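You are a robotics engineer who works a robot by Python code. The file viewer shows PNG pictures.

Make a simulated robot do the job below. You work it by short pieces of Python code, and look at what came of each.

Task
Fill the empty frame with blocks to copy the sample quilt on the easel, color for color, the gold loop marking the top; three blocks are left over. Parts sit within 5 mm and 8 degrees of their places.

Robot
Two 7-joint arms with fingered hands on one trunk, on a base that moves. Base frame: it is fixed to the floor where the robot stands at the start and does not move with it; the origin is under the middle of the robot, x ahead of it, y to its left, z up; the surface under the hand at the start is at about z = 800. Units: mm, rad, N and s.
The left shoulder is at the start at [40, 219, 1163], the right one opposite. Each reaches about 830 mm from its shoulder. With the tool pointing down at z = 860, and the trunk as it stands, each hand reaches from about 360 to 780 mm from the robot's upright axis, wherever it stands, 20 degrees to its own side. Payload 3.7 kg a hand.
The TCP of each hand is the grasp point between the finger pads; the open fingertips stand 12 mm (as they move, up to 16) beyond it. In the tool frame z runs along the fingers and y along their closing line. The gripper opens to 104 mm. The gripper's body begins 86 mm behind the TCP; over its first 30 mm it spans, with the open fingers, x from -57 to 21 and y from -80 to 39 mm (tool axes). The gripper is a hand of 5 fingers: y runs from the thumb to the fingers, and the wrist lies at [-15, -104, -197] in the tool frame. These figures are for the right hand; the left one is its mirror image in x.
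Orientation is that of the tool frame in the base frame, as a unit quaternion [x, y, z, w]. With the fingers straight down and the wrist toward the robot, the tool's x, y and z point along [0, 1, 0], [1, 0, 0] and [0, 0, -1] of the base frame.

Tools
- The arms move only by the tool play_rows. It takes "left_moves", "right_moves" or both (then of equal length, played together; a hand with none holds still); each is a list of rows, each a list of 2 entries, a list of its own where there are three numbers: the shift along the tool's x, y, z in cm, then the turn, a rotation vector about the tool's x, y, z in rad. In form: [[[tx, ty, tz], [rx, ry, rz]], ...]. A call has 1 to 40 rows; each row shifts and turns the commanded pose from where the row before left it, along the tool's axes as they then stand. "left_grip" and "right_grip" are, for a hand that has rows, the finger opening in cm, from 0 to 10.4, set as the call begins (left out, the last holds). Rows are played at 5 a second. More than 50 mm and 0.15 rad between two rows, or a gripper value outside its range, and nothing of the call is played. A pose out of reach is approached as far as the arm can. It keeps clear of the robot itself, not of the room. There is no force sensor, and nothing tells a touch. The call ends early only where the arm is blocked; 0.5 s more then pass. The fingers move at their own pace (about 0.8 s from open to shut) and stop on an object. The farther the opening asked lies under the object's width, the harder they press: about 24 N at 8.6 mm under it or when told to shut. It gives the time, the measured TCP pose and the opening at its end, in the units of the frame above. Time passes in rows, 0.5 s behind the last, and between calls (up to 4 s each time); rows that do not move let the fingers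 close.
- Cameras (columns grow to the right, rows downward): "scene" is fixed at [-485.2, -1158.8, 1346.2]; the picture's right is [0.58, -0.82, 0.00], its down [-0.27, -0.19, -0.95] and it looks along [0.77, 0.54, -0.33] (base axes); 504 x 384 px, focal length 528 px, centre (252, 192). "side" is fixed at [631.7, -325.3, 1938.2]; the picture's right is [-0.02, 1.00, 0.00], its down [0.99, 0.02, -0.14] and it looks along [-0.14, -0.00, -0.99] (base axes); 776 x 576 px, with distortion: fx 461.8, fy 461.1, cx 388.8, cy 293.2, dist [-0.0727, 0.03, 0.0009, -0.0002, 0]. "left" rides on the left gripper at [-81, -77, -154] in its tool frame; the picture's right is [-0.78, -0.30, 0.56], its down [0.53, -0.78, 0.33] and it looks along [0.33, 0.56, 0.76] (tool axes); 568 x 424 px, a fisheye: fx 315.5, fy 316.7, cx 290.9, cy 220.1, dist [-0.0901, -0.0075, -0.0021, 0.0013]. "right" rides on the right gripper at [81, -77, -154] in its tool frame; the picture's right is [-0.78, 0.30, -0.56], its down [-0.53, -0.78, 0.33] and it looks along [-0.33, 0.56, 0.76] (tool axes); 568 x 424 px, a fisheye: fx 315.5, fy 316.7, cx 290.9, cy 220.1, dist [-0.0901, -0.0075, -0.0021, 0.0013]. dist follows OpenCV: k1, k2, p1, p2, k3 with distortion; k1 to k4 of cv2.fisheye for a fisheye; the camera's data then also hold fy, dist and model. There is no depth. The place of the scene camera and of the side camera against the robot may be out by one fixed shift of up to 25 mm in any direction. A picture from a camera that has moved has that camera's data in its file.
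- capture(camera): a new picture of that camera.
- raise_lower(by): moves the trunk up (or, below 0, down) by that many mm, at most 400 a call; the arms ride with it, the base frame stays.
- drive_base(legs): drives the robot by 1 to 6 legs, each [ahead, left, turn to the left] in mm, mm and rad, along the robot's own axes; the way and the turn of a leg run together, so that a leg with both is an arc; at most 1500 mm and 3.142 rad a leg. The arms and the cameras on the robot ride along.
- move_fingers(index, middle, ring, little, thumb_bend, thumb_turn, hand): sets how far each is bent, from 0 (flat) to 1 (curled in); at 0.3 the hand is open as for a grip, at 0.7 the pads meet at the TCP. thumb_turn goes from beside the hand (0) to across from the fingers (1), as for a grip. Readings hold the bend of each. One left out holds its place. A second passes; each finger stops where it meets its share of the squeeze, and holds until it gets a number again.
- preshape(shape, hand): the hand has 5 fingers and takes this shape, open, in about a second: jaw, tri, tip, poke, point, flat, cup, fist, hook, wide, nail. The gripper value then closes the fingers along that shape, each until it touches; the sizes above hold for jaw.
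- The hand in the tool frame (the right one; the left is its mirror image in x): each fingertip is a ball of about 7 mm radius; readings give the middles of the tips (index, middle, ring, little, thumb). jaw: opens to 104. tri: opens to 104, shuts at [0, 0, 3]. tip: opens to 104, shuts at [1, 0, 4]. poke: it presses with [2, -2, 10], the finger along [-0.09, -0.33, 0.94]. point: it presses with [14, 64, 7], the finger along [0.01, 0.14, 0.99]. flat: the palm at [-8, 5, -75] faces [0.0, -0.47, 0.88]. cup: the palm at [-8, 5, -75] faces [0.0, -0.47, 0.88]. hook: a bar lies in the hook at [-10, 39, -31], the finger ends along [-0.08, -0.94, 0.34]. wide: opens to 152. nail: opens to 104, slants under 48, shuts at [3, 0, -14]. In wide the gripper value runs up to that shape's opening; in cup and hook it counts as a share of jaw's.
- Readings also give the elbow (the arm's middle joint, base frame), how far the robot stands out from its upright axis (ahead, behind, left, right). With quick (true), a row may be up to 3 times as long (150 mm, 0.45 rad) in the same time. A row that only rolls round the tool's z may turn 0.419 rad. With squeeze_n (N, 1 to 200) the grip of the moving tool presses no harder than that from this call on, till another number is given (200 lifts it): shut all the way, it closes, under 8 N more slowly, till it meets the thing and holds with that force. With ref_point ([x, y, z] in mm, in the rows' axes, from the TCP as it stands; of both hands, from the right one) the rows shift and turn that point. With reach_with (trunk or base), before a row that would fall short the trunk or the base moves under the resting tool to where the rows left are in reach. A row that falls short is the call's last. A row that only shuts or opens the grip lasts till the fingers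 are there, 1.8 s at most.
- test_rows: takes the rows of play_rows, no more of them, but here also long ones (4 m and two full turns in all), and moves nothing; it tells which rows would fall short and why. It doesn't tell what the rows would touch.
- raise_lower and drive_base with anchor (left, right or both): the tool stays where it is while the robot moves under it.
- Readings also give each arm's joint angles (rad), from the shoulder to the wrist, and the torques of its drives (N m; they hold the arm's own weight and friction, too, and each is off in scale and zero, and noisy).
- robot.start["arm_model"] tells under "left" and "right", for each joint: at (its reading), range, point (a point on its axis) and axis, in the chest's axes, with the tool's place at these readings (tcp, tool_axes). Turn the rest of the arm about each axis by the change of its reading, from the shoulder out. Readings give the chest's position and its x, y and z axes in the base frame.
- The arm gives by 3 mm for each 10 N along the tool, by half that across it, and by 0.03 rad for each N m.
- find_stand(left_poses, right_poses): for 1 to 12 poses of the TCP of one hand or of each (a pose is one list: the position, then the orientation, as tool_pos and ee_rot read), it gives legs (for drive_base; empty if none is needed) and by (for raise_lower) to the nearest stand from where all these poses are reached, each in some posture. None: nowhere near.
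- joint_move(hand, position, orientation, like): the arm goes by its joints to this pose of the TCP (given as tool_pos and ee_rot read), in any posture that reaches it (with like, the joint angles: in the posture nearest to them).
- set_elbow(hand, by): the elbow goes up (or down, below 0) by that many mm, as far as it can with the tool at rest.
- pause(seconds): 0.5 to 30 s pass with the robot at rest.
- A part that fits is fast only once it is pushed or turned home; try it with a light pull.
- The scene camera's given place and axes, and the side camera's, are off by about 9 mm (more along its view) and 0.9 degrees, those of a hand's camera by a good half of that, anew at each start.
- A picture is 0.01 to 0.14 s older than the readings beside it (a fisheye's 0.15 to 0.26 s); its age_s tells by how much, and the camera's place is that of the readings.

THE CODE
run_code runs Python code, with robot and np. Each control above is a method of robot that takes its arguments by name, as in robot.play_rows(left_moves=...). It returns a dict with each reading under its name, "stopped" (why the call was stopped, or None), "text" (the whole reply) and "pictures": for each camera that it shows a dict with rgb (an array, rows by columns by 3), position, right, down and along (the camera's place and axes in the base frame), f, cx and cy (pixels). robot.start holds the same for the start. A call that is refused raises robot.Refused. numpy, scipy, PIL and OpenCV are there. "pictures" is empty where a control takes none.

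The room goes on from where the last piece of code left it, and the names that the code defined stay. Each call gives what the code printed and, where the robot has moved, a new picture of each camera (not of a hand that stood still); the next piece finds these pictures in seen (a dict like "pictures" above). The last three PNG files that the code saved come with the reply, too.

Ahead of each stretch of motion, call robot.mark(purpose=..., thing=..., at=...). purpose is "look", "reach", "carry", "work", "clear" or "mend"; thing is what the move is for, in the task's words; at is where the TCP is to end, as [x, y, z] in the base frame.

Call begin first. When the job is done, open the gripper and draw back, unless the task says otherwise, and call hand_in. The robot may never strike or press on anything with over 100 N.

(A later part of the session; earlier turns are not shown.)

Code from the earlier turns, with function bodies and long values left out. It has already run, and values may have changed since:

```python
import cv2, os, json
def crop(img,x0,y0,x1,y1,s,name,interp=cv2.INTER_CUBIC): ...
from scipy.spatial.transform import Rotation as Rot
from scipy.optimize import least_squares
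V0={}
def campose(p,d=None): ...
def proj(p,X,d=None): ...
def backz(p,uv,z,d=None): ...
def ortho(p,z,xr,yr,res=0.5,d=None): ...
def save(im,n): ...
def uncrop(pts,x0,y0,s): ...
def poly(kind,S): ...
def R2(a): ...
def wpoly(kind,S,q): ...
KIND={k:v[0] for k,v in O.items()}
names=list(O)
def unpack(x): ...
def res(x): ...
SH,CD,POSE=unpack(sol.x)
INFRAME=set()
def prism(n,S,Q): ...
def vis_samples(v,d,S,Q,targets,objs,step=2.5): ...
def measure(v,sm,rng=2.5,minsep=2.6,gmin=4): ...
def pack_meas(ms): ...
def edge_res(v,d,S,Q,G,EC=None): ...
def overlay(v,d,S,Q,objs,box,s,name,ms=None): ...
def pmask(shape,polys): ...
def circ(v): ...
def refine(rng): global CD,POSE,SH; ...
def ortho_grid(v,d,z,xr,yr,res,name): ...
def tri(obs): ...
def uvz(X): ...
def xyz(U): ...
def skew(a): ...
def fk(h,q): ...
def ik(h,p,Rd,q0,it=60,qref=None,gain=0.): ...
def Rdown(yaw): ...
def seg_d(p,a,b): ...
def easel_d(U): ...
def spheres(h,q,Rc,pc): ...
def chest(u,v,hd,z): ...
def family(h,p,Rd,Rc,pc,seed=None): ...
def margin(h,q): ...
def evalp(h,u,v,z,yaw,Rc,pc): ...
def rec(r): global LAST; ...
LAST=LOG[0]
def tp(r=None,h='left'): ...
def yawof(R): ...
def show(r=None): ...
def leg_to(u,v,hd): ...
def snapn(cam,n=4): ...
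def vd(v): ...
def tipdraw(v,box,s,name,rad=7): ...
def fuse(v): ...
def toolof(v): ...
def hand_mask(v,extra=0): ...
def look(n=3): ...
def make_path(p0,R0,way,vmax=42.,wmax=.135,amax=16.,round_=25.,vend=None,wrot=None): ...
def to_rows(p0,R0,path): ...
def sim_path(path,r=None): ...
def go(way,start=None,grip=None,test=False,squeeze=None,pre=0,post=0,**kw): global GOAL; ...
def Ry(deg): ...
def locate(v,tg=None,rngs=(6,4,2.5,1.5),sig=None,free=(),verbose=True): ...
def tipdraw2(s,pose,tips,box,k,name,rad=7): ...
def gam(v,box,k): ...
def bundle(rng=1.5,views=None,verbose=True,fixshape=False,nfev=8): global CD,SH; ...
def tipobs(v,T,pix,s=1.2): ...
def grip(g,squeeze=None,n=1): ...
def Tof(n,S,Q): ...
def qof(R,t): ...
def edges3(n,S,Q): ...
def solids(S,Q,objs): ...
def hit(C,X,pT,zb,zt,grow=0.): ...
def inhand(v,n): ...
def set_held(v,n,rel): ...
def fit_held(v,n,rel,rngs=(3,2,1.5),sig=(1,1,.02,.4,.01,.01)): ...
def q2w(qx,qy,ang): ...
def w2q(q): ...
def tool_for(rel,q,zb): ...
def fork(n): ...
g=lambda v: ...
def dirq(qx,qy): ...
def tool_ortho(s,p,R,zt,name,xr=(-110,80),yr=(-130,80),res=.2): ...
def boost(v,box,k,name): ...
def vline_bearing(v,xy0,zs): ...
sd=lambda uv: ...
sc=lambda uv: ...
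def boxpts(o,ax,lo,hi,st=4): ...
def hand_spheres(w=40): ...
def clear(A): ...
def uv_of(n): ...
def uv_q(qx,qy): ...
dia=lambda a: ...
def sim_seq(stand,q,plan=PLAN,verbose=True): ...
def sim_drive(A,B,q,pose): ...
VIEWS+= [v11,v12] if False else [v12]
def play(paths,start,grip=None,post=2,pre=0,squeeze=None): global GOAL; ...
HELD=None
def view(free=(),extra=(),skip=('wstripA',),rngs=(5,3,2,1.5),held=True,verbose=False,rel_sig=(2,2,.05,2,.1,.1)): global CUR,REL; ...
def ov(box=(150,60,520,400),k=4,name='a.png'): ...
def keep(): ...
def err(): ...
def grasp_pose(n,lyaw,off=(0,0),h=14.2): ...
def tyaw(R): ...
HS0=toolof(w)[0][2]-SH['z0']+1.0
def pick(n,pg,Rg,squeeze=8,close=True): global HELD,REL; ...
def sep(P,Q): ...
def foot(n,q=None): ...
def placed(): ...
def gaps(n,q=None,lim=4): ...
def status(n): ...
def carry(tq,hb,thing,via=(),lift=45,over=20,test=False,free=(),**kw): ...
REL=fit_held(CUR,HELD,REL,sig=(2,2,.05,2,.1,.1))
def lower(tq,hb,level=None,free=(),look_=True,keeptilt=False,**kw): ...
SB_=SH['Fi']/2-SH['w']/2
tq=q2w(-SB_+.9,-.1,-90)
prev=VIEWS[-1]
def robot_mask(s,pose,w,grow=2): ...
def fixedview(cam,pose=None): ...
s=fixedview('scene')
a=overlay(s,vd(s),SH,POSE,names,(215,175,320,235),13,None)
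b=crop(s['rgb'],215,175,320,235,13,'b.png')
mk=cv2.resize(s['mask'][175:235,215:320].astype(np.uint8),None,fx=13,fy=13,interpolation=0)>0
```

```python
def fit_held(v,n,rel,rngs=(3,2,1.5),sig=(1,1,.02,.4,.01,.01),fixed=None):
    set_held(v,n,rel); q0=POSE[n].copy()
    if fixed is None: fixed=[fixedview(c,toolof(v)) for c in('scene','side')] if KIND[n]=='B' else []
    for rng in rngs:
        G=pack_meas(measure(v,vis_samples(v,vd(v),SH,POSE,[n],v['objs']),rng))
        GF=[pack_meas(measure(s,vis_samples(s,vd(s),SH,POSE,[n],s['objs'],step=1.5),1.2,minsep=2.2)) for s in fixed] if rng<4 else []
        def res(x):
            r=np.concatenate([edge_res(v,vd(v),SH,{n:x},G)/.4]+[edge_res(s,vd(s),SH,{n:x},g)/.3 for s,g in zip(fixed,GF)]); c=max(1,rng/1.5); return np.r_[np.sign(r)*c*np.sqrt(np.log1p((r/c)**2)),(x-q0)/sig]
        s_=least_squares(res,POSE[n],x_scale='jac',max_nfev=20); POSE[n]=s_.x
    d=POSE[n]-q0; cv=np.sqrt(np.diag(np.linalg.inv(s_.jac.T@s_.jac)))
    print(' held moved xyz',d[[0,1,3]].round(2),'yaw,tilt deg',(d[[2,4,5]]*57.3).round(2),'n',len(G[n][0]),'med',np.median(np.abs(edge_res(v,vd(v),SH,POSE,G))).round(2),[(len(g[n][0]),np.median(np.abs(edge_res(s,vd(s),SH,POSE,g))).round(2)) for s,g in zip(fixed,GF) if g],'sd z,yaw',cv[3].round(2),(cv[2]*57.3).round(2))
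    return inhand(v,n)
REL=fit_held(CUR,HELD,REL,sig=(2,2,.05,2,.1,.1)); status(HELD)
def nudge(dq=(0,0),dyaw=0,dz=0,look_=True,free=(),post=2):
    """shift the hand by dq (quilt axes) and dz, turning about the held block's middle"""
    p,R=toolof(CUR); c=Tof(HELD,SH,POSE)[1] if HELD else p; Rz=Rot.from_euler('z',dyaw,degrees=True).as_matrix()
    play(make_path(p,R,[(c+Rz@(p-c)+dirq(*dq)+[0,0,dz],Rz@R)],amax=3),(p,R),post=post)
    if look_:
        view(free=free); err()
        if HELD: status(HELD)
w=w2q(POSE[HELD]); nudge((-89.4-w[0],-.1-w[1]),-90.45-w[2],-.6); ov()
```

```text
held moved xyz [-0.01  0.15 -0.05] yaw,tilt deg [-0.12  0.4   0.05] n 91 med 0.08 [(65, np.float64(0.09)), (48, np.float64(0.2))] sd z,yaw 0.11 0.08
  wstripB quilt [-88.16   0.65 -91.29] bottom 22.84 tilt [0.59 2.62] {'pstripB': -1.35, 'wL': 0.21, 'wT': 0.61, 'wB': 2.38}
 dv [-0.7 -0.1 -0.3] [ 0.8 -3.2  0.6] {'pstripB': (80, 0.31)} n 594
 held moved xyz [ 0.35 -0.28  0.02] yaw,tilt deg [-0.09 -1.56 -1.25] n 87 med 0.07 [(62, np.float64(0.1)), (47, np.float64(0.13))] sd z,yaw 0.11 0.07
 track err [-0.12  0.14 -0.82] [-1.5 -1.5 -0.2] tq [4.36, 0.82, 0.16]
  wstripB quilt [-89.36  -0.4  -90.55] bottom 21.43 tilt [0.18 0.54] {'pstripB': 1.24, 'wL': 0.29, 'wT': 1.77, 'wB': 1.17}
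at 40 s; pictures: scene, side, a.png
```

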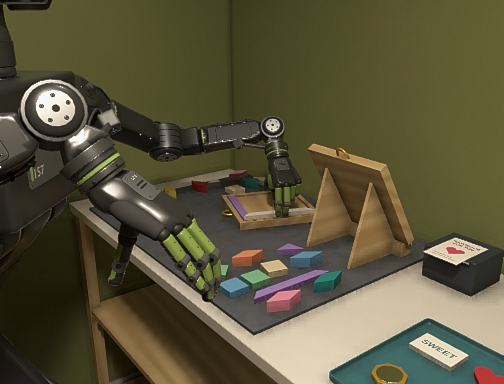

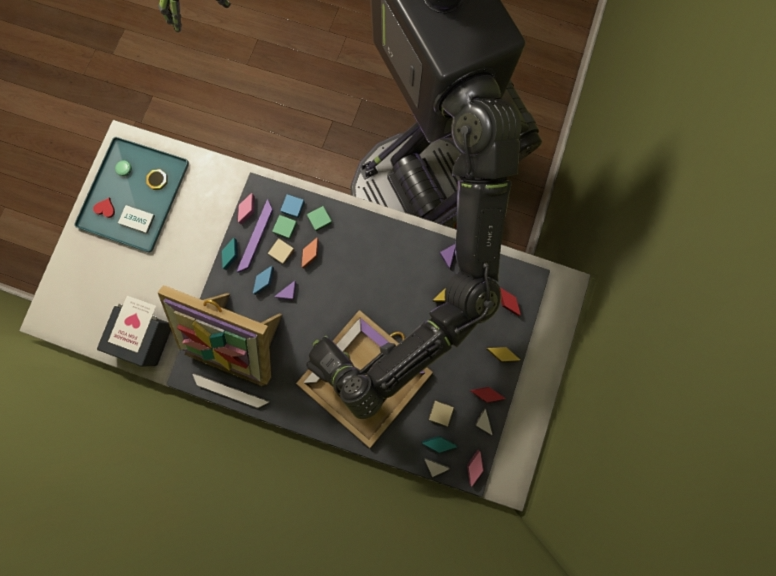

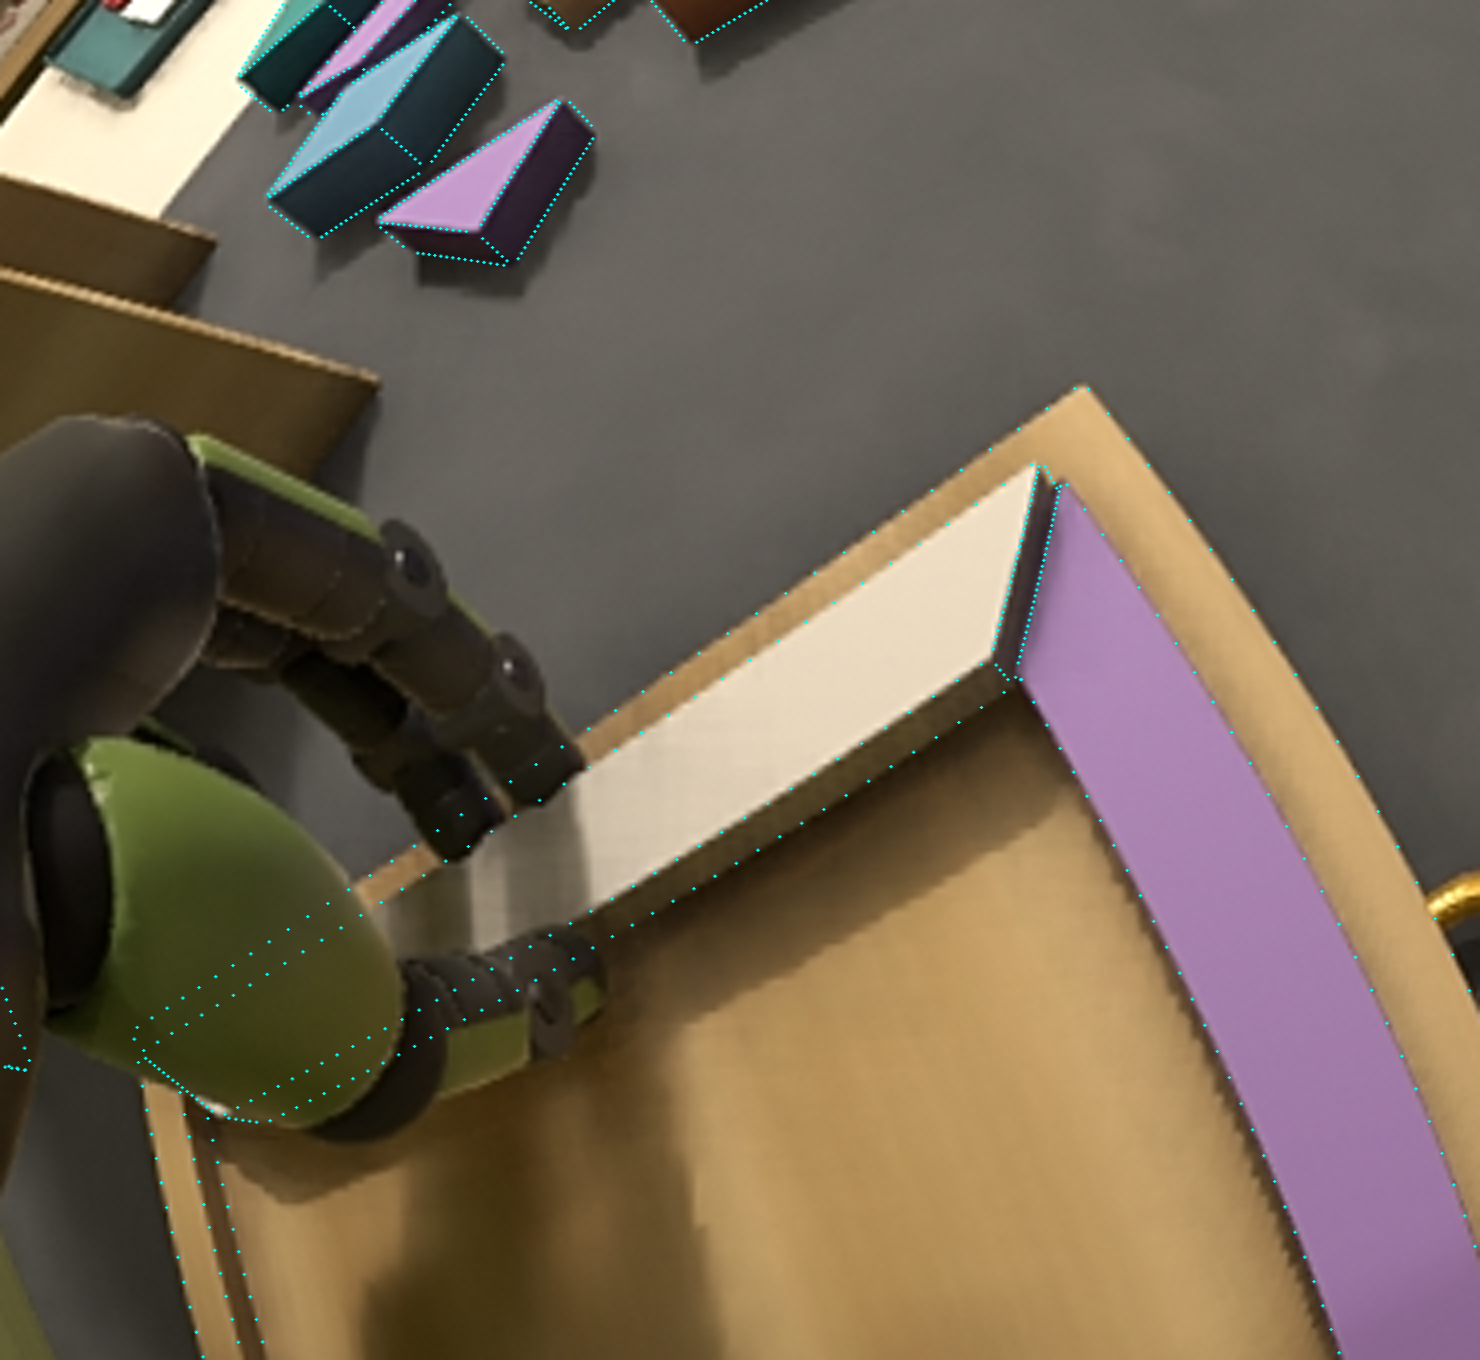

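```python
def flat_check(n):
    """free 6-DOF fit of a set-down block, to see whether it lies on the floor of the frame"""
    q=POSE[n].copy(); rel=inhand(CUR,n); fit_held(CUR,n,rel,rngs=(2.5,1.5),sig=(2,2,.05,3,.1,.1)); status(n); q6=POSE[n].copy(); POSE[n]=q
    return q6[3]-SH['z0']-SH['ff'],np.degrees(np.hypot(*q6[4:]))
def release(w,thing,free=()):
    global HELD
    n=HELD; robot.mark(purpose='clear',thing=thing,at=[*toolof(CUR)[0].round()])
    grip(w,n=2); HELD=None; POSE[n]=POSE[n][:3].copy(); INFRAME.add(n)
    view(free=[n]+list(free)); status(n); return flat_check(n)
def push_len(n,side,dq):
    """travel along dq until the fingertip on that side touches block n"""
    p,R=toolof(CUR); tips=np.array(LAST['left_fingertips'])[[4] if side=='thumb' else [0,1]]; d=dirq(*dq); d/=np.linalg.norm(d)
    P=foot(n); top=Tof(n,SH,POSE)[1][2]+poly(KIND[n],SH)[1]; best=99
    for t in tips:
        X=R@t+p; dz=max(0,X[2]-top); r=np.sqrt(max(0,49-dz*dz)); s=np.arange(0,25,.05); XY=X[:2]+s[:,None]*d[:2]
        dist=np.min([seg_d(XY,P[i],P[(i+1)%len(P)]) for i in range(len(P))],0); k=np.where(dist<=r)[0]
        if len(k): best=min(best,s[k[0]])
    return best,d,dz
def push(n,side,dq,dist,thing,over=1.3,look_=True,free=()):
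    L,d,dz=push_len(n,side,dq); p,R=toolof(CUR); print(' push: free travel',round(L,2),'ball above top',round(dz,1))
    assert L<15
    robot.mark(purpose='work',thing=thing,at=[*(p+d*(L+dist+over)).round()])
    play(make_path(p,R,[(p+d*(L+dist+over),R)],amax=3),(p,R),post=2)
    if look_: view(free=[n]+list(free)); err(); status(n)
dz,tl=release(2.8,'white border strip'); print(dz,tl)
if abs(dz)<1 and tl<2: push('wstripB','thumb',(-1,0),SB_+w2q(POSE['wstripB'])[0],'white border strip',free=['frame','pstripB'])
ov()
```

```text
wstripB moved [1.16 0.59] -0.16
 dv [-0.7 -0.3 -0.4] [ 0.6 -2.7  0.3] {'pstripB': (62, 0.35), 'wstripB': (69, 0.16)} n 652
  wstripB quilt [-88.17  -0.93 -90.71] bottom 15.28 tilt None {'pstripB': 0.55, 'wL': 1.19, 'wT': 2.27, 'wB': 0.68}
 held moved xyz [0.41 0.12 0.03] yaw,tilt deg [-0.01  1.13 -0.73] n 87 med 0.1 [(47, np.float64(0.14)), (48, np.float64(0.16))] sd z,yaw 0.12 0.08
  wstripB quilt [-87.82  -1.18 -90.72] bottom 15.31 tilt [1.34 0.17] {'pstripB': 0.46, 'wL': 1.53, 'wT': 2.52, 'wB': 0.43}
0.026263196147541024 1.3499859527797924
 push: free travel 6.3 ball above top 5.5
   wstripB moved [-1.1  -1.88] 0.67
   frame moved [ 0.56 -0.25] -0.08
   pstripB moved [ 0.53 -0.25] -0.04
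 dv [-0.7  0.5 -1.6] [-0.5 -4.   0.1] {'pstripB': (75, 0.28), 'wstripB': (99, 0.11), 'frame': (95, 0.09)} n 724
 track err [ 0.44 -0.09  0.52] [ 0.6 -0.3 -1.5] tq [4.24, 1.18, 0.2]
  wstripB quilt [-90.48  -0.81 -89.95] bottom 15.28 tilt None {'pstripB': 2.98, 'wL': 0.05, 'wT': 2.29, 'wB': 0.65}
at 43 s; pictures: scene, left, side, a.png
```

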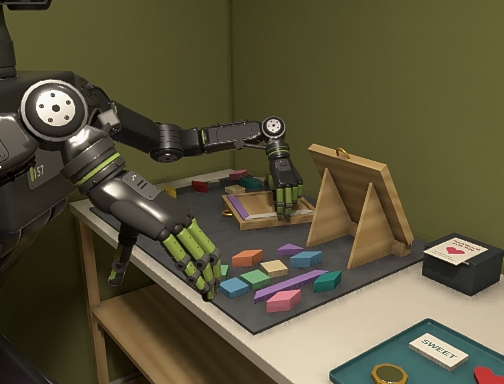

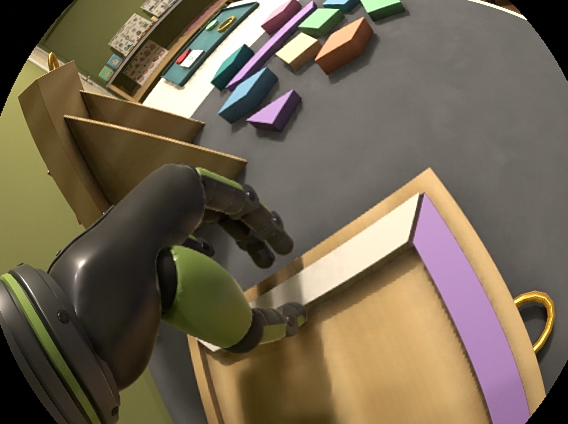

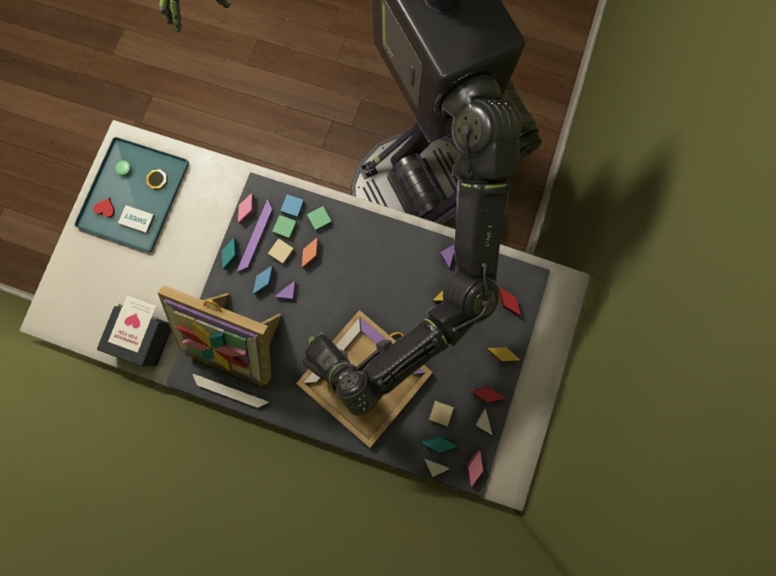

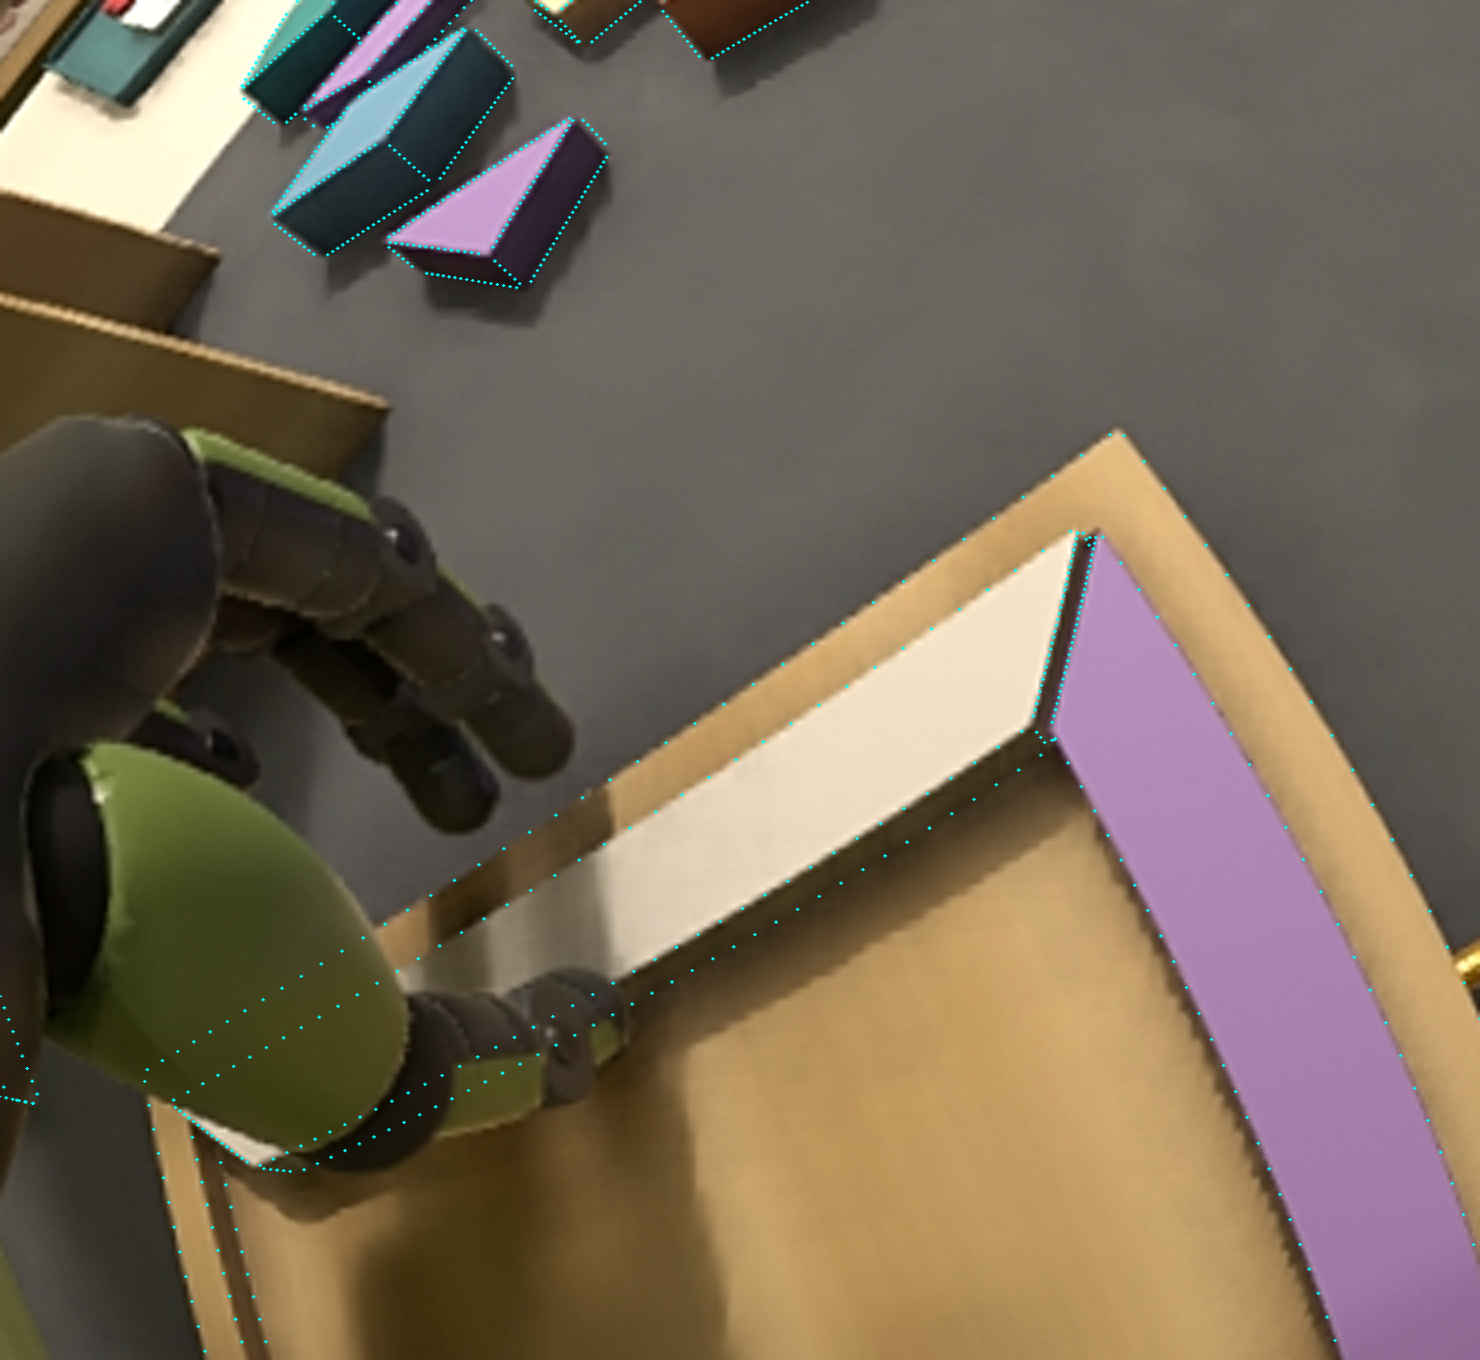

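```python
def reach(n,pg,Rg,thing,w,back=None,via=(),hover=30,over=35,lift=45,test=False,free=None,**kw):
    """draw back from the last block and fly to the hover over the next one"""
    p,R=toolof(CUR); way=[]
    if back is not None: p=p+dirq(*back); way.append((p+[0,0,2],R))
    way+=[(p+[0,0,lift],R)]+list(via)+[(pg+[0,0,hover+over],Rg),(pg+[0,0,hover],Rg)]; kw=dict(dict(vmax=42,round_=30,amax=12,vend=8),**kw)
    print(' to',uvz(pg).round(),tyaw(Rg))
    if test: return go(way,start=toolof(CUR),test=True,**kw)
    robot.mark(purpose='reach',thing=thing,at=[*pg.round()])
    go(way,start=toolof(CUR),post=2,grip=w,**kw); show(); view(free=[n] if free is None else free); err()
keep(); fork('wstripB'); fork('pstripB')
pg,Rg=grasp_pose('pstripA',-90,h=HS0)
a=dict(back=(2.5,0),via=[(xyz([630,-300,900]),Ry(-103))])
reach('pstripA',pg,Rg,'purple border strip',None,test=True,**a)
```

```text
to [ 531. -517.  823.] -91.7
15 rows every row is in reach (np.True_, 0.42, {'far': 125, 'left': 214, 'easel': 52, 'table': 56}, array([ 0.75,  0.42, -0.68,  1.59,  0.87, -1.3 , -0.14]))
at 43 s; pictures: scene, side
```

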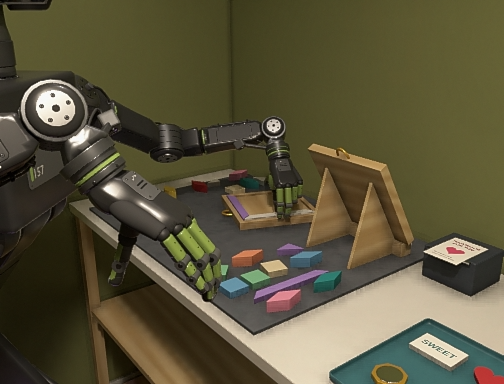

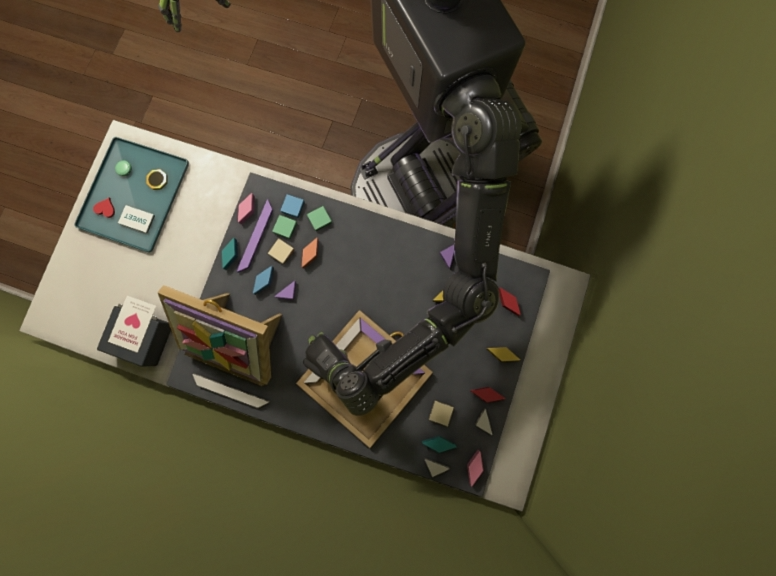

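```python
reach('pstripA',pg,Rg,'purple border strip',None,free=[],**a); keep()
for k in range(2): bundle(1.5,verbose=k==1)
def finger_room(n,pg,Rg,w):
    """clearance of the finger parts to other blocks at a grasp pose"""
    B=[[-8.8,w/2+7,4,7.5],[8.8,w/2+7,4,7.5],[0,-w/2-7,3,7.5],[-8.8,w/2+11,6,6],[8.8,w/2+12,6,6],[0,-w/2-11,5.5,6]]+hand_spheres(w)[[11,14,15]].tolist(); out={}
    for nm,b in zip(['idx','mid','thumb','idxN','midN','thN','thIP','midDIP','idxDIP'],np.array(B)):
        X=Rg@b[:3]+pg
        for m in names:
            if m==n: continue
            P=foot(m); top=Tof(m,SH,POSE)[1][2]+poly(KIND[m],SH)[1]
            if m=='frame' and n in INFRAME|{HELD}: continue
            d=0 if cv2.pointPolygonTest(P.astype(np.float32),(float(X[0]),float(X[1])),False)>0 else min(seg_d(X[:2],P[i],P[(i+1)%len(P)]) for i in range(len(P)))
            d=np.hypot(d,max(0,X[2]-top))-b[3]
            if d<6: out[nm+'/'+m]=round(float(d),1)
    return out
pg,Rg=grasp_pose('pstripA',-90,off=(-1,0),h=HS0); print(finger_room('pstripA',pg,Rg,30)); ov()
```

```text
to [ 531. -517.  823.] -91.7
t 47.4 stopped None | tcp [ 351.8 -655.   853.1] uvz [ 532.5 -518.9  853.1] yaw -91.26 tilt [-0.02 -0.11] w 28.3
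  q [ 0.74  0.42 -0.66  1.6   0.86 -1.31 -0.14] elbow [ 504. -137.  958.] base [  82. -201.] -44.9 chest z 1164.3 {'far': 367, 'left': 330, 'easel': 115, 'table': 56}
  tips [[-9.2, 20.3, 4.0], [7.0, 20.8, 4.5], [25.0, -6.7, -54.7], [37.6, -8.0, -61.8], [-0.7, -21.9, 2.8]] [0.59, 0.59, 0.95, 0.96, 0.59, 1.0]
 dv [ 0.3 -1.8  0.2] [ 1.1 -2.9  1.3] {'greenB': (18, 0.23)} n 631
 track err [-1.17 -2.9   0.07] [4.7 0.1 7.5] tq [5.21, 0.3, 0.72]
{'z0': 809.75, 'sd': 44.89, 'hd': 23.49, 'ss': 45.28, 'hs': 15.37, 'st': 44.88, 'ht': 15.5, 'L': 199.45, 'w': 21.26, 'hb': 11.48, 'Fo': 227.16, 'Fi': 202.49, 'hf': 21.67, 'ff': 15.22}
 med [0.1, 0.09, 0.08, 0.14, 0.08, 0.12, 0.09, 0.08, 0.1, 0.09, 0.09, 0.09, 0.08, 0.1, 0.09, 0.08] left [ 6.73 -0.13 -2.78] [-4.4 -5.2 -1.6] sd z0 0.57 frame [ 690.93 -373.32] -39.14
 tips [-0.  -0.1  0.4  0.2  0.1  0.8 -1.4 -0.5  0.4  0.4  1.   0.6 -1.2 -0.4  0.1  1.2  0.4  1.  -0.9  1.   0.3  0.9  1.1 -0.8 -0.4 -0.5]
{}
at 47 s; pictures: scene, left, side, a.png
```

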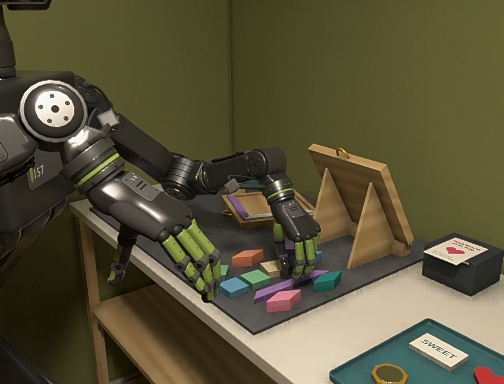

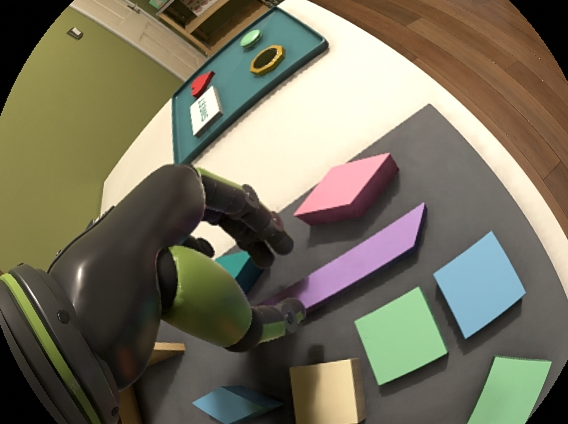

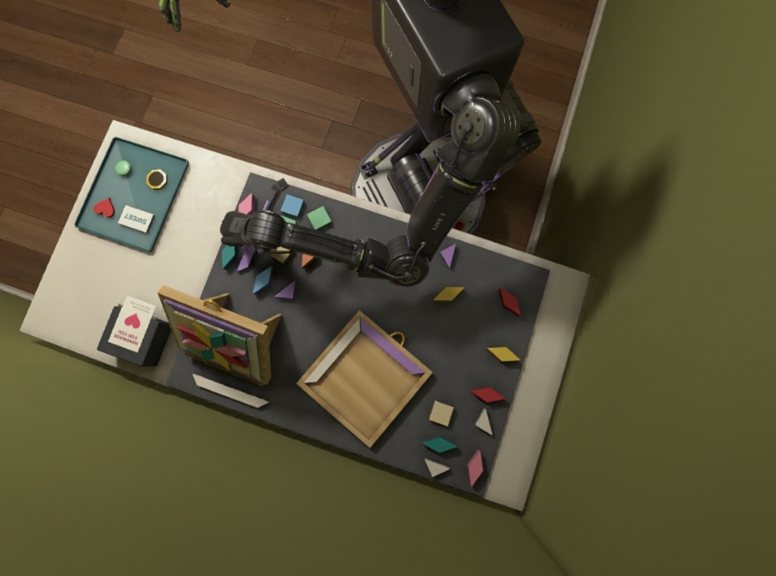

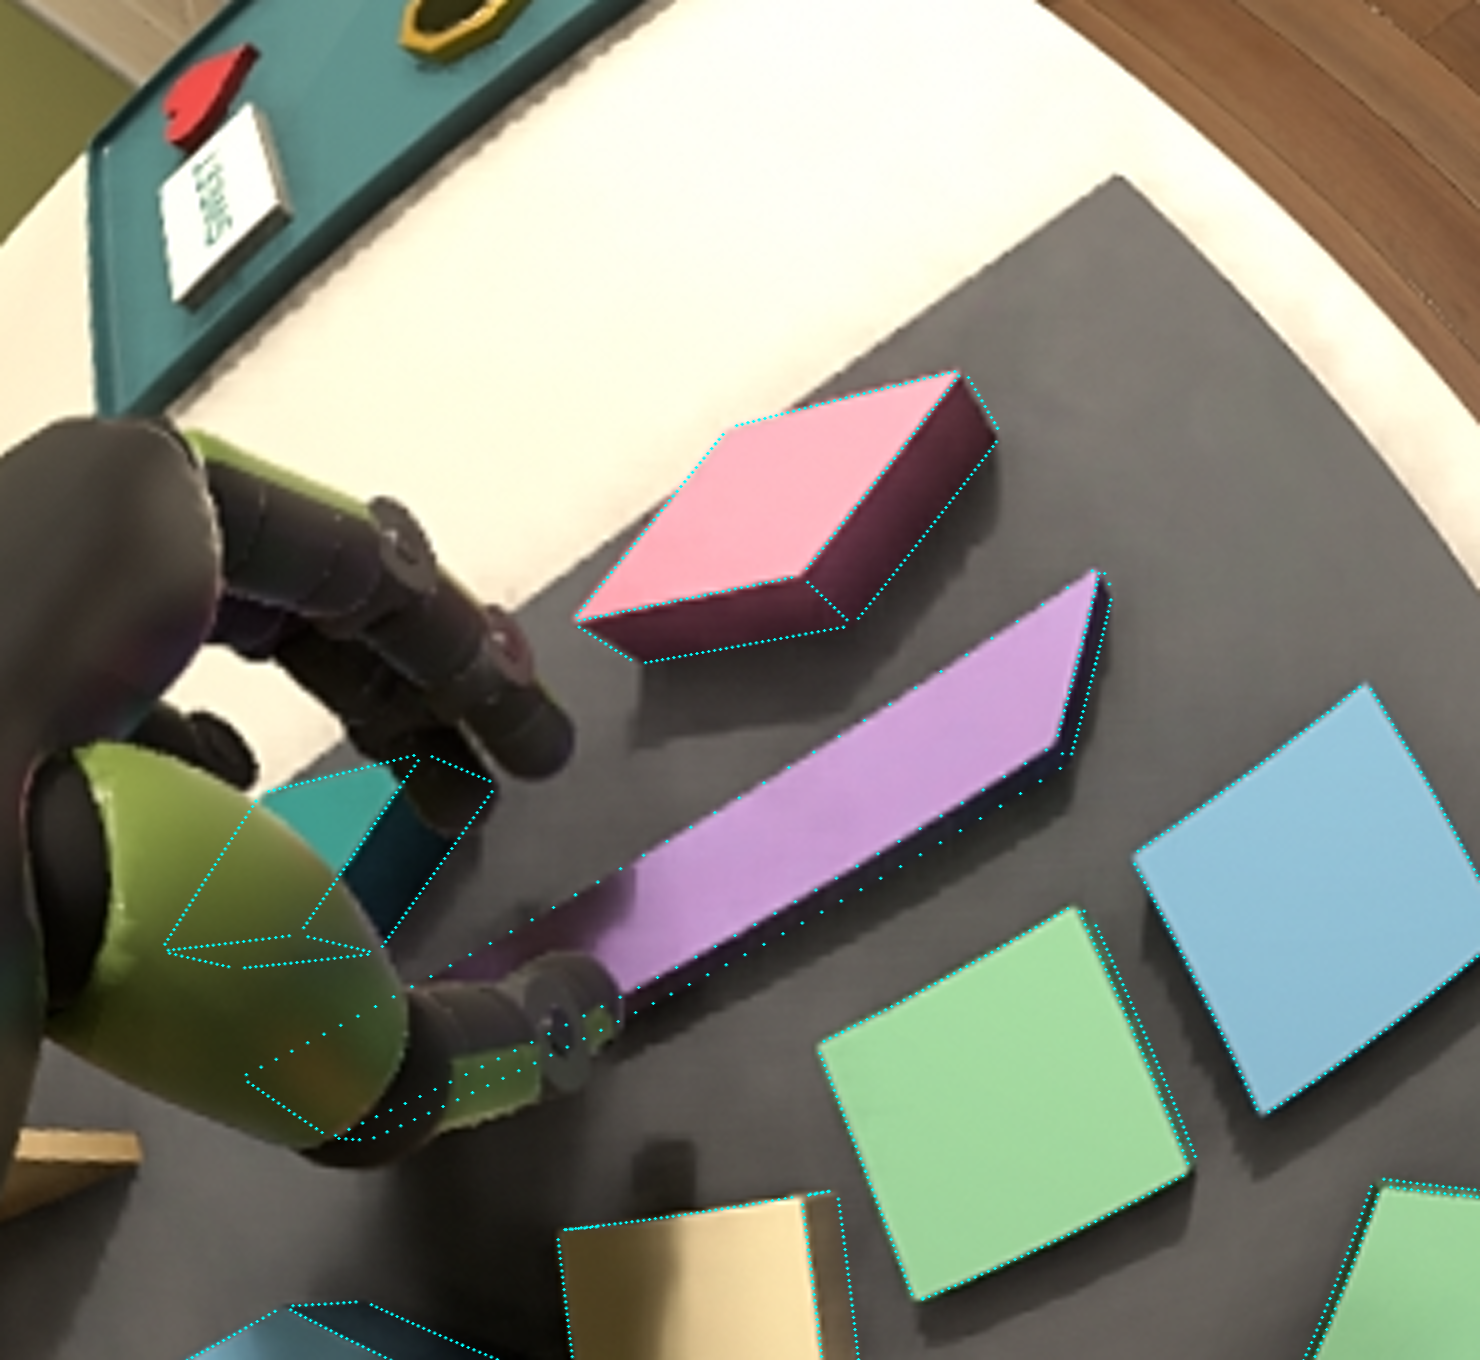

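```python
pg,Rg=grasp_pose('pstripA',-90,h=HS0); pick('pstripA',pg,Rg)
SB_=SH['Fi']/2-SH['w']/2; status('wstripB'); status('pstripB')
tq=q2w(0.3,-SB_+.8,0); print(gaps('pstripA',tq))
a=dict(via=[(xyz([600,-280,885]),Ry(-68))])
carry(tq,36,'purple border strip',test=True,**a)
```

```text
tq [5.35, 0.18, 0.54] z 12.5
   pstripA moved [0.75 0.78] 1.84
 dv [-0.3 -0.9  0.1] [ 0.5 -1.5 -0.1] {'pstripA': (104, 0.07)} n 731
 track err [1.34 0.07 0.04] [-4.2  0.6 -1.8] tq [5.05, 0.27, 0.66]
 width 19.2 tips [[-9.4, 14.5, 3.8], [8.7, 13.5, 3.8], [-0.7, -18.8, 3.1]] rel [-0.8  -1.03 13.33]
  wstripB quilt [-90.32  -1.22 -90.04] bottom 15.22 tilt None {'pstripB': 3.04, 'wL': 0.23, 'wT': 2.73, 'wB': 0.31}
  pstripB quilt [  1.24  89.71 179.96] bottom 15.22 tilt None {'wstripB': 3.04, 'wR': 0.27, 'wL': 2.77, 'wT': 0.83}
{'wstripB': 0.76, 'wR': 1.22, 'wL': 1.82, 'wB': 0.8}
 to [ 856. -181.  859.] -23.6
20 rows every row is in reach (np.True_, 0.4, {'far': 58, 'left': 152, 'easel': 78, 'table': 48}, array([ 0.48,  0.97, -0.17,  1.3 ,  0.78, -1.13,  0.27]))
at 50 s; pictures: scene, left, side
```

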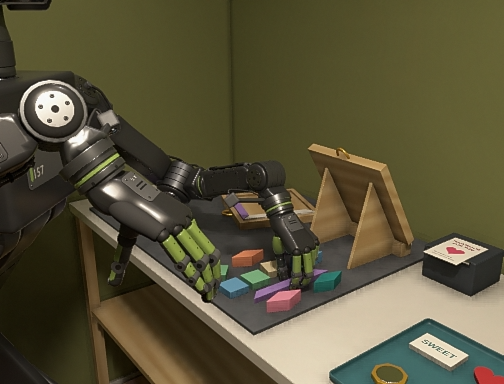

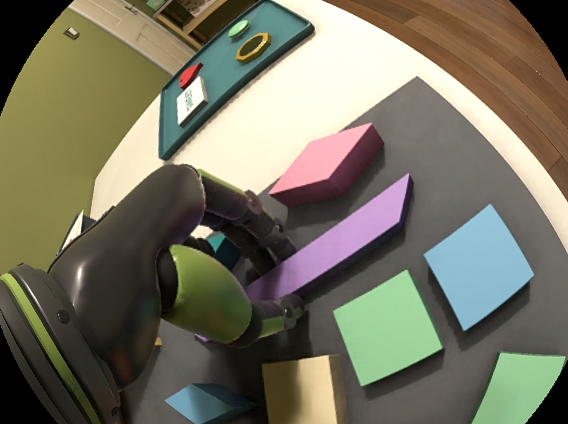

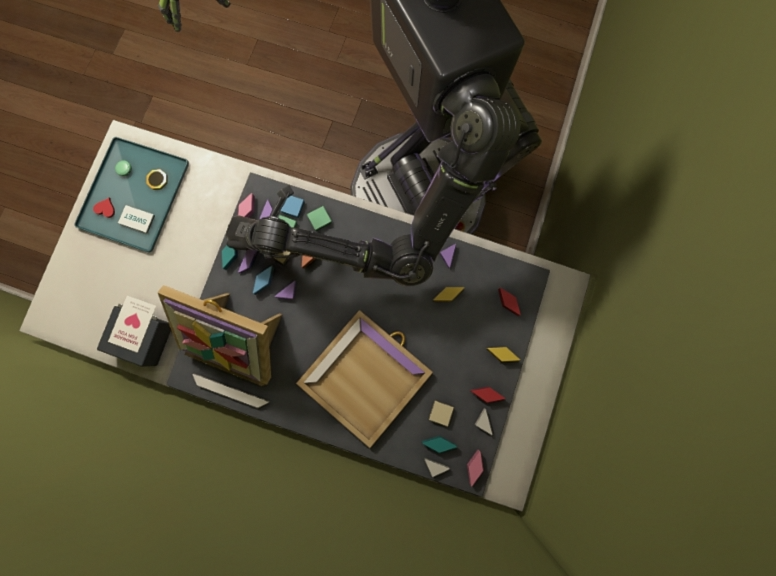

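```python
POSE['wstripB']=q2w(-90.48,-.81,-89.95); POSE['pstripB']=q2w(1.1,90.3,180)
carry(tq,35,'purple border strip',free=['wstripB'],**a); status('wstripB'); ov()
```

```text
to [ 856. -181.  858.] -23.6
t 55.0 stopped None | tcp [ 761.1 -428.7  857.4] uvz [ 854.8 -180.   857.4] yaw -23.47 tilt [0.21 0.1 ] w 17.5
  q [ 0.48  0.98 -0.17  1.31  0.79 -1.13  0.27] elbow [ 525.   39. 1013.] base [  82. -201.] -44.9 chest z 1163.8 {'far': 59, 'left': 208, 'easel': 104, 'table': 110}
  tips [[-9.2, 14.6, 2.6], [8.7, 13.5, 3.8], [24.6, -3.3, -65.9], [37.2, -6.0, -71.0], [-1.6, -16.9, 3.2]] [0.64, 0.65, 1.0, 1.0, 0.63, 1.0]
   wstripB moved [0.09 0.17] -0.03
 dv [-0.6  0.4  0.2] [ 0.9  0.2 -0.5] {'wstripB': (84, 0.05)} n 195
 held moved xyz [-4.23 -3.69  2.54] yaw,tilt deg [2.76 0.82 0.07] n 89 med 0.1 [(26, np.float64(0.11)), (46, np.float64(0.25))] sd z,yaw 0.21 0.11
 track err [-0.57  0.93 -0.14] [ 3.6 -0.   0.6] tq [4.24, -0.1, 0.6]
  pstripA quilt [ -4.84 -87.81   2.79] bottom 37.4 tilt [ 0.66 -0.78] {'wstripB': -1.65, 'wL': -2.68, 'wB': -2.02}
  wstripB quilt [-90.29  -0.78 -89.98] bottom 15.22 tilt None {'pstripB': 3.03, 'wL': 0.29, 'wT': 2.3, 'wB': 0.74}
at 55 s; pictures: scene, left, side, a.png
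```

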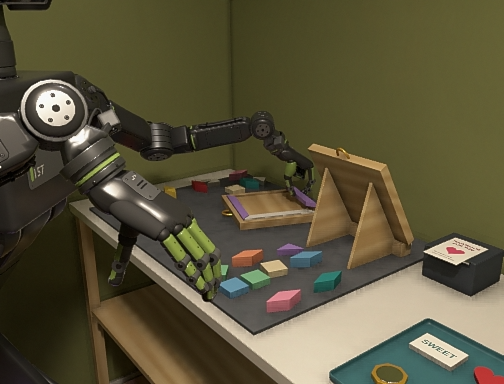

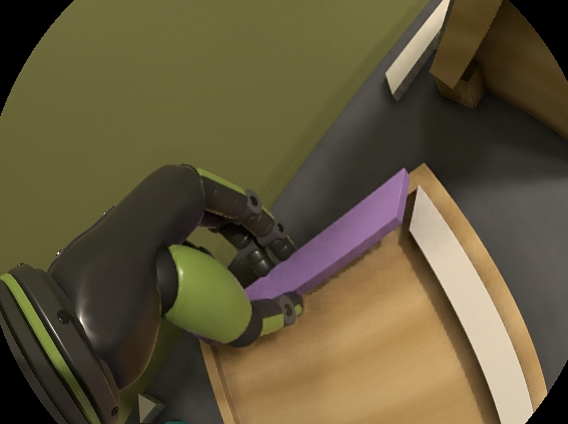

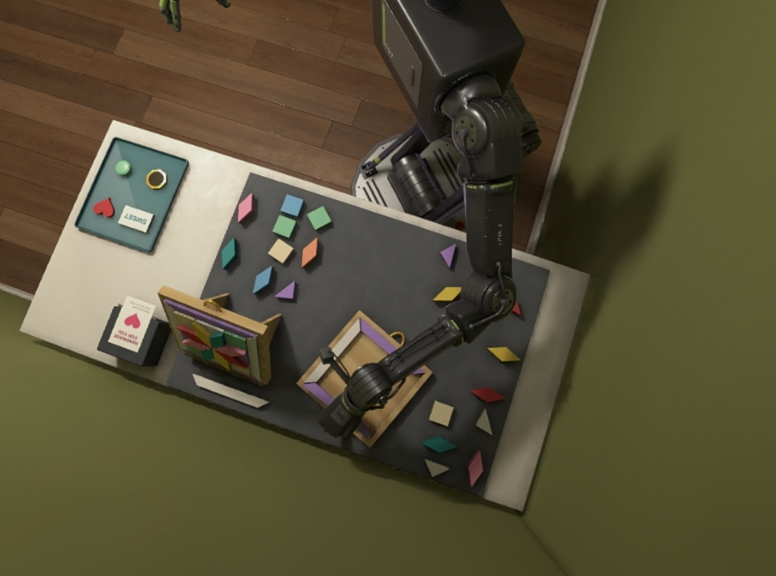

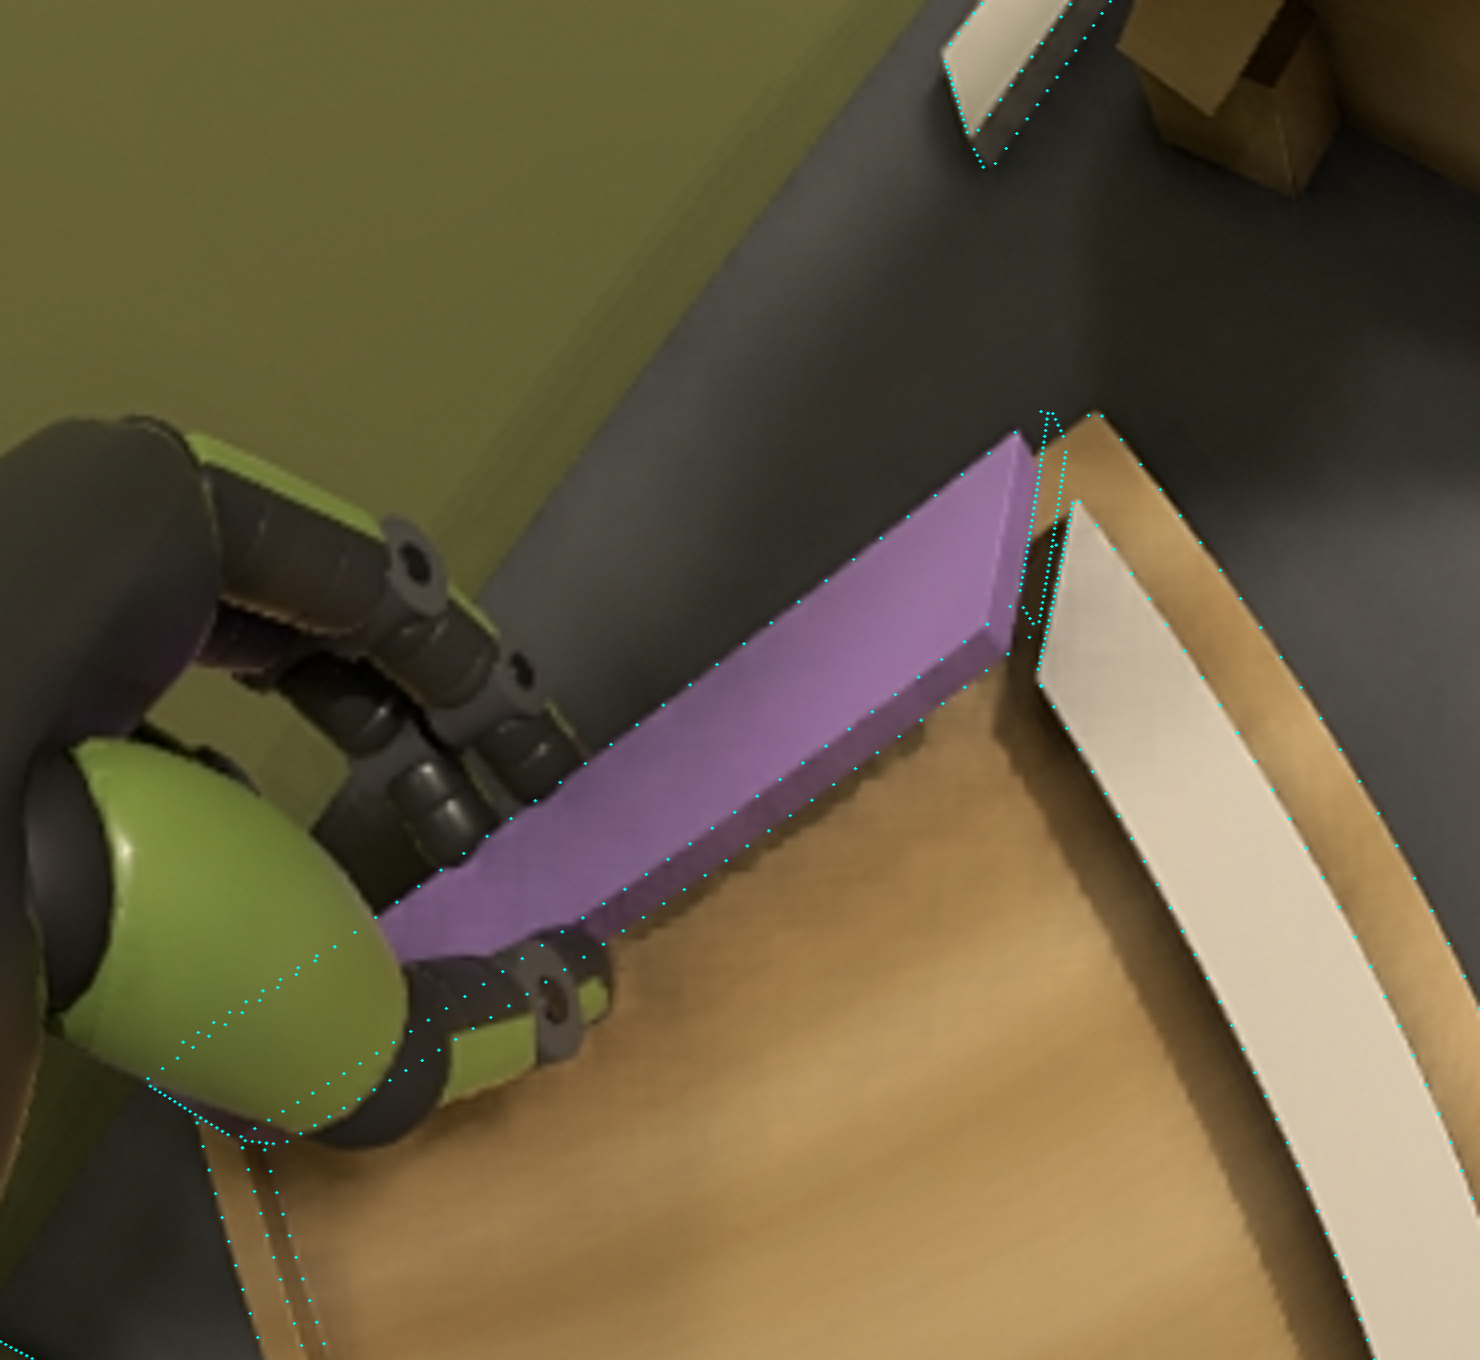

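```python
def fit_once(v,n,q0,qs,rngs,sig,fixed):
    POSE[n]=qs.copy(); GF=[]
    for rng in rngs:
        sm=vis_samples(v,vd(v),SH,POSE,[n],v['objs']); G=pack_meas(measure(v,sm,rng))
        GF=[pack_meas(measure(s,vis_samples(s,vd(s),SH,POSE,[n],s['objs'],step=1.5),1.2,minsep=2.2)) for s in fixed] if rng<2.6 else []
        def res(x):
            r=np.concatenate([edge_res(v,vd(v),SH,{n:x},G)/.4]+[edge_res(s,vd(s),SH,{n:x},g)/.3 for s,g in zip(fixed,GF)]); c=max(1,rng/1.5); return np.r_[np.sign(r)*c*np.sqrt(np.log1p((r/c)**2)),(x-q0)/np.array(sig)/(.3 if rng>2.6 else 1)]
        s_=least_squares(res,POSE[n],x_scale='jac',max_nfev=12); POSE[n]=s_.x
    sc=0
    if G:
        w=G[n][4]; r=edge_res(v,vd(v),SH,POSE,G)/w; sc=(np.sqrt(w)*np.exp(-.5*(r/.5)**2)).sum()/max(len(sm),1)
    return sc,POSE[n].copy(),G,GF,s_
def fit_held(v,n,rel,rngs=(3,2,1.5),sig=(1,1,.02,.4,.01,.01),fixed=None,multi=True):
    set_held(v,n,rel); q0=POSE[n].copy()
    if fixed is None: fixed=[fixedview(c,toolof(v)) for c in('scene','side')] if KIND[n]=='B' else []
    st=[np.zeros(6)]
    if multi:
        k=1 if KIND[n]=='B' else 2; ty=toolof(v)[1][:2,1]
        st+=[np.r_[ty*b,np.radians(a*k),0,0,0] for a,b in[(-3,0),(-1.5,0),(1.5,0),(3,0),(0,1.5),(0,-1.5)]]
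    out=[fit_once(v,n,q0,q0+d,(3,2,1.5),sig,fixed) for d in st]
    sc,q,G,GF,s_=max(out,key=lambda o:o[0]); POSE[n]=q
    d=q-q0; cv=np.sqrt(np.diag(np.linalg.inv(s_.jac.T@s_.jac)))
    print(' held moved xyz',d[[0,1,3]].round(2),'yaw,tilt deg',(d[[2,4,5]]*57.3).round(2),'score',[round(float(o[0]),2) for o in out],'n',len(G[n][0]),'med',np.median(np.abs(edge_res(v,vd(v),SH,POSE,G))).round(2),[(len(g[n][0]),float(np.median(np.abs(edge_res(s,vd(s),SH,POSE,g))).round(2))) for s,g in zip(fixed,GF) if g],'sd z,yaw',cv[3].round(2),(cv[2]*57.3).round(2))
    return inhand(v,n)
REL0=(Rot.from_rotvec([0,0,-np.radians(1.9)]).as_matrix()@np.diag([-1,1,-1.])@R2(np.pi).__class__(0) if False else None)
Rr=REL[0].copy(); REL=(Rr,np.array([-.8,-.5,13.3]))
REL=fit_held(CUR,HELD,REL,sig=(2,2,.05,2,.1,.1)); status(HELD); print(REL[1]); ov()
```

```text
held moved xyz [-0.27  0.05  0.22] yaw,tilt deg [-1.09 -1.77  0.51] score [0.73, 0.24, 0.73, 0.73, 0.46, 0.72, 0.72] n 108 med 0.08 [(25, 0.06), (49, 0.12)] sd z,yaw 0.2 0.09
  pstripA quilt [  0.55 -89.05   1.7 ] bottom 35.11 tilt [0.   0.95] {'wstripB': 2.08, 'wR': 0.69, 'wL': 2.43, 'wB': -1.38}
[-0.939 -0.735 13.081]
at 55 s; pictures: a.png
```

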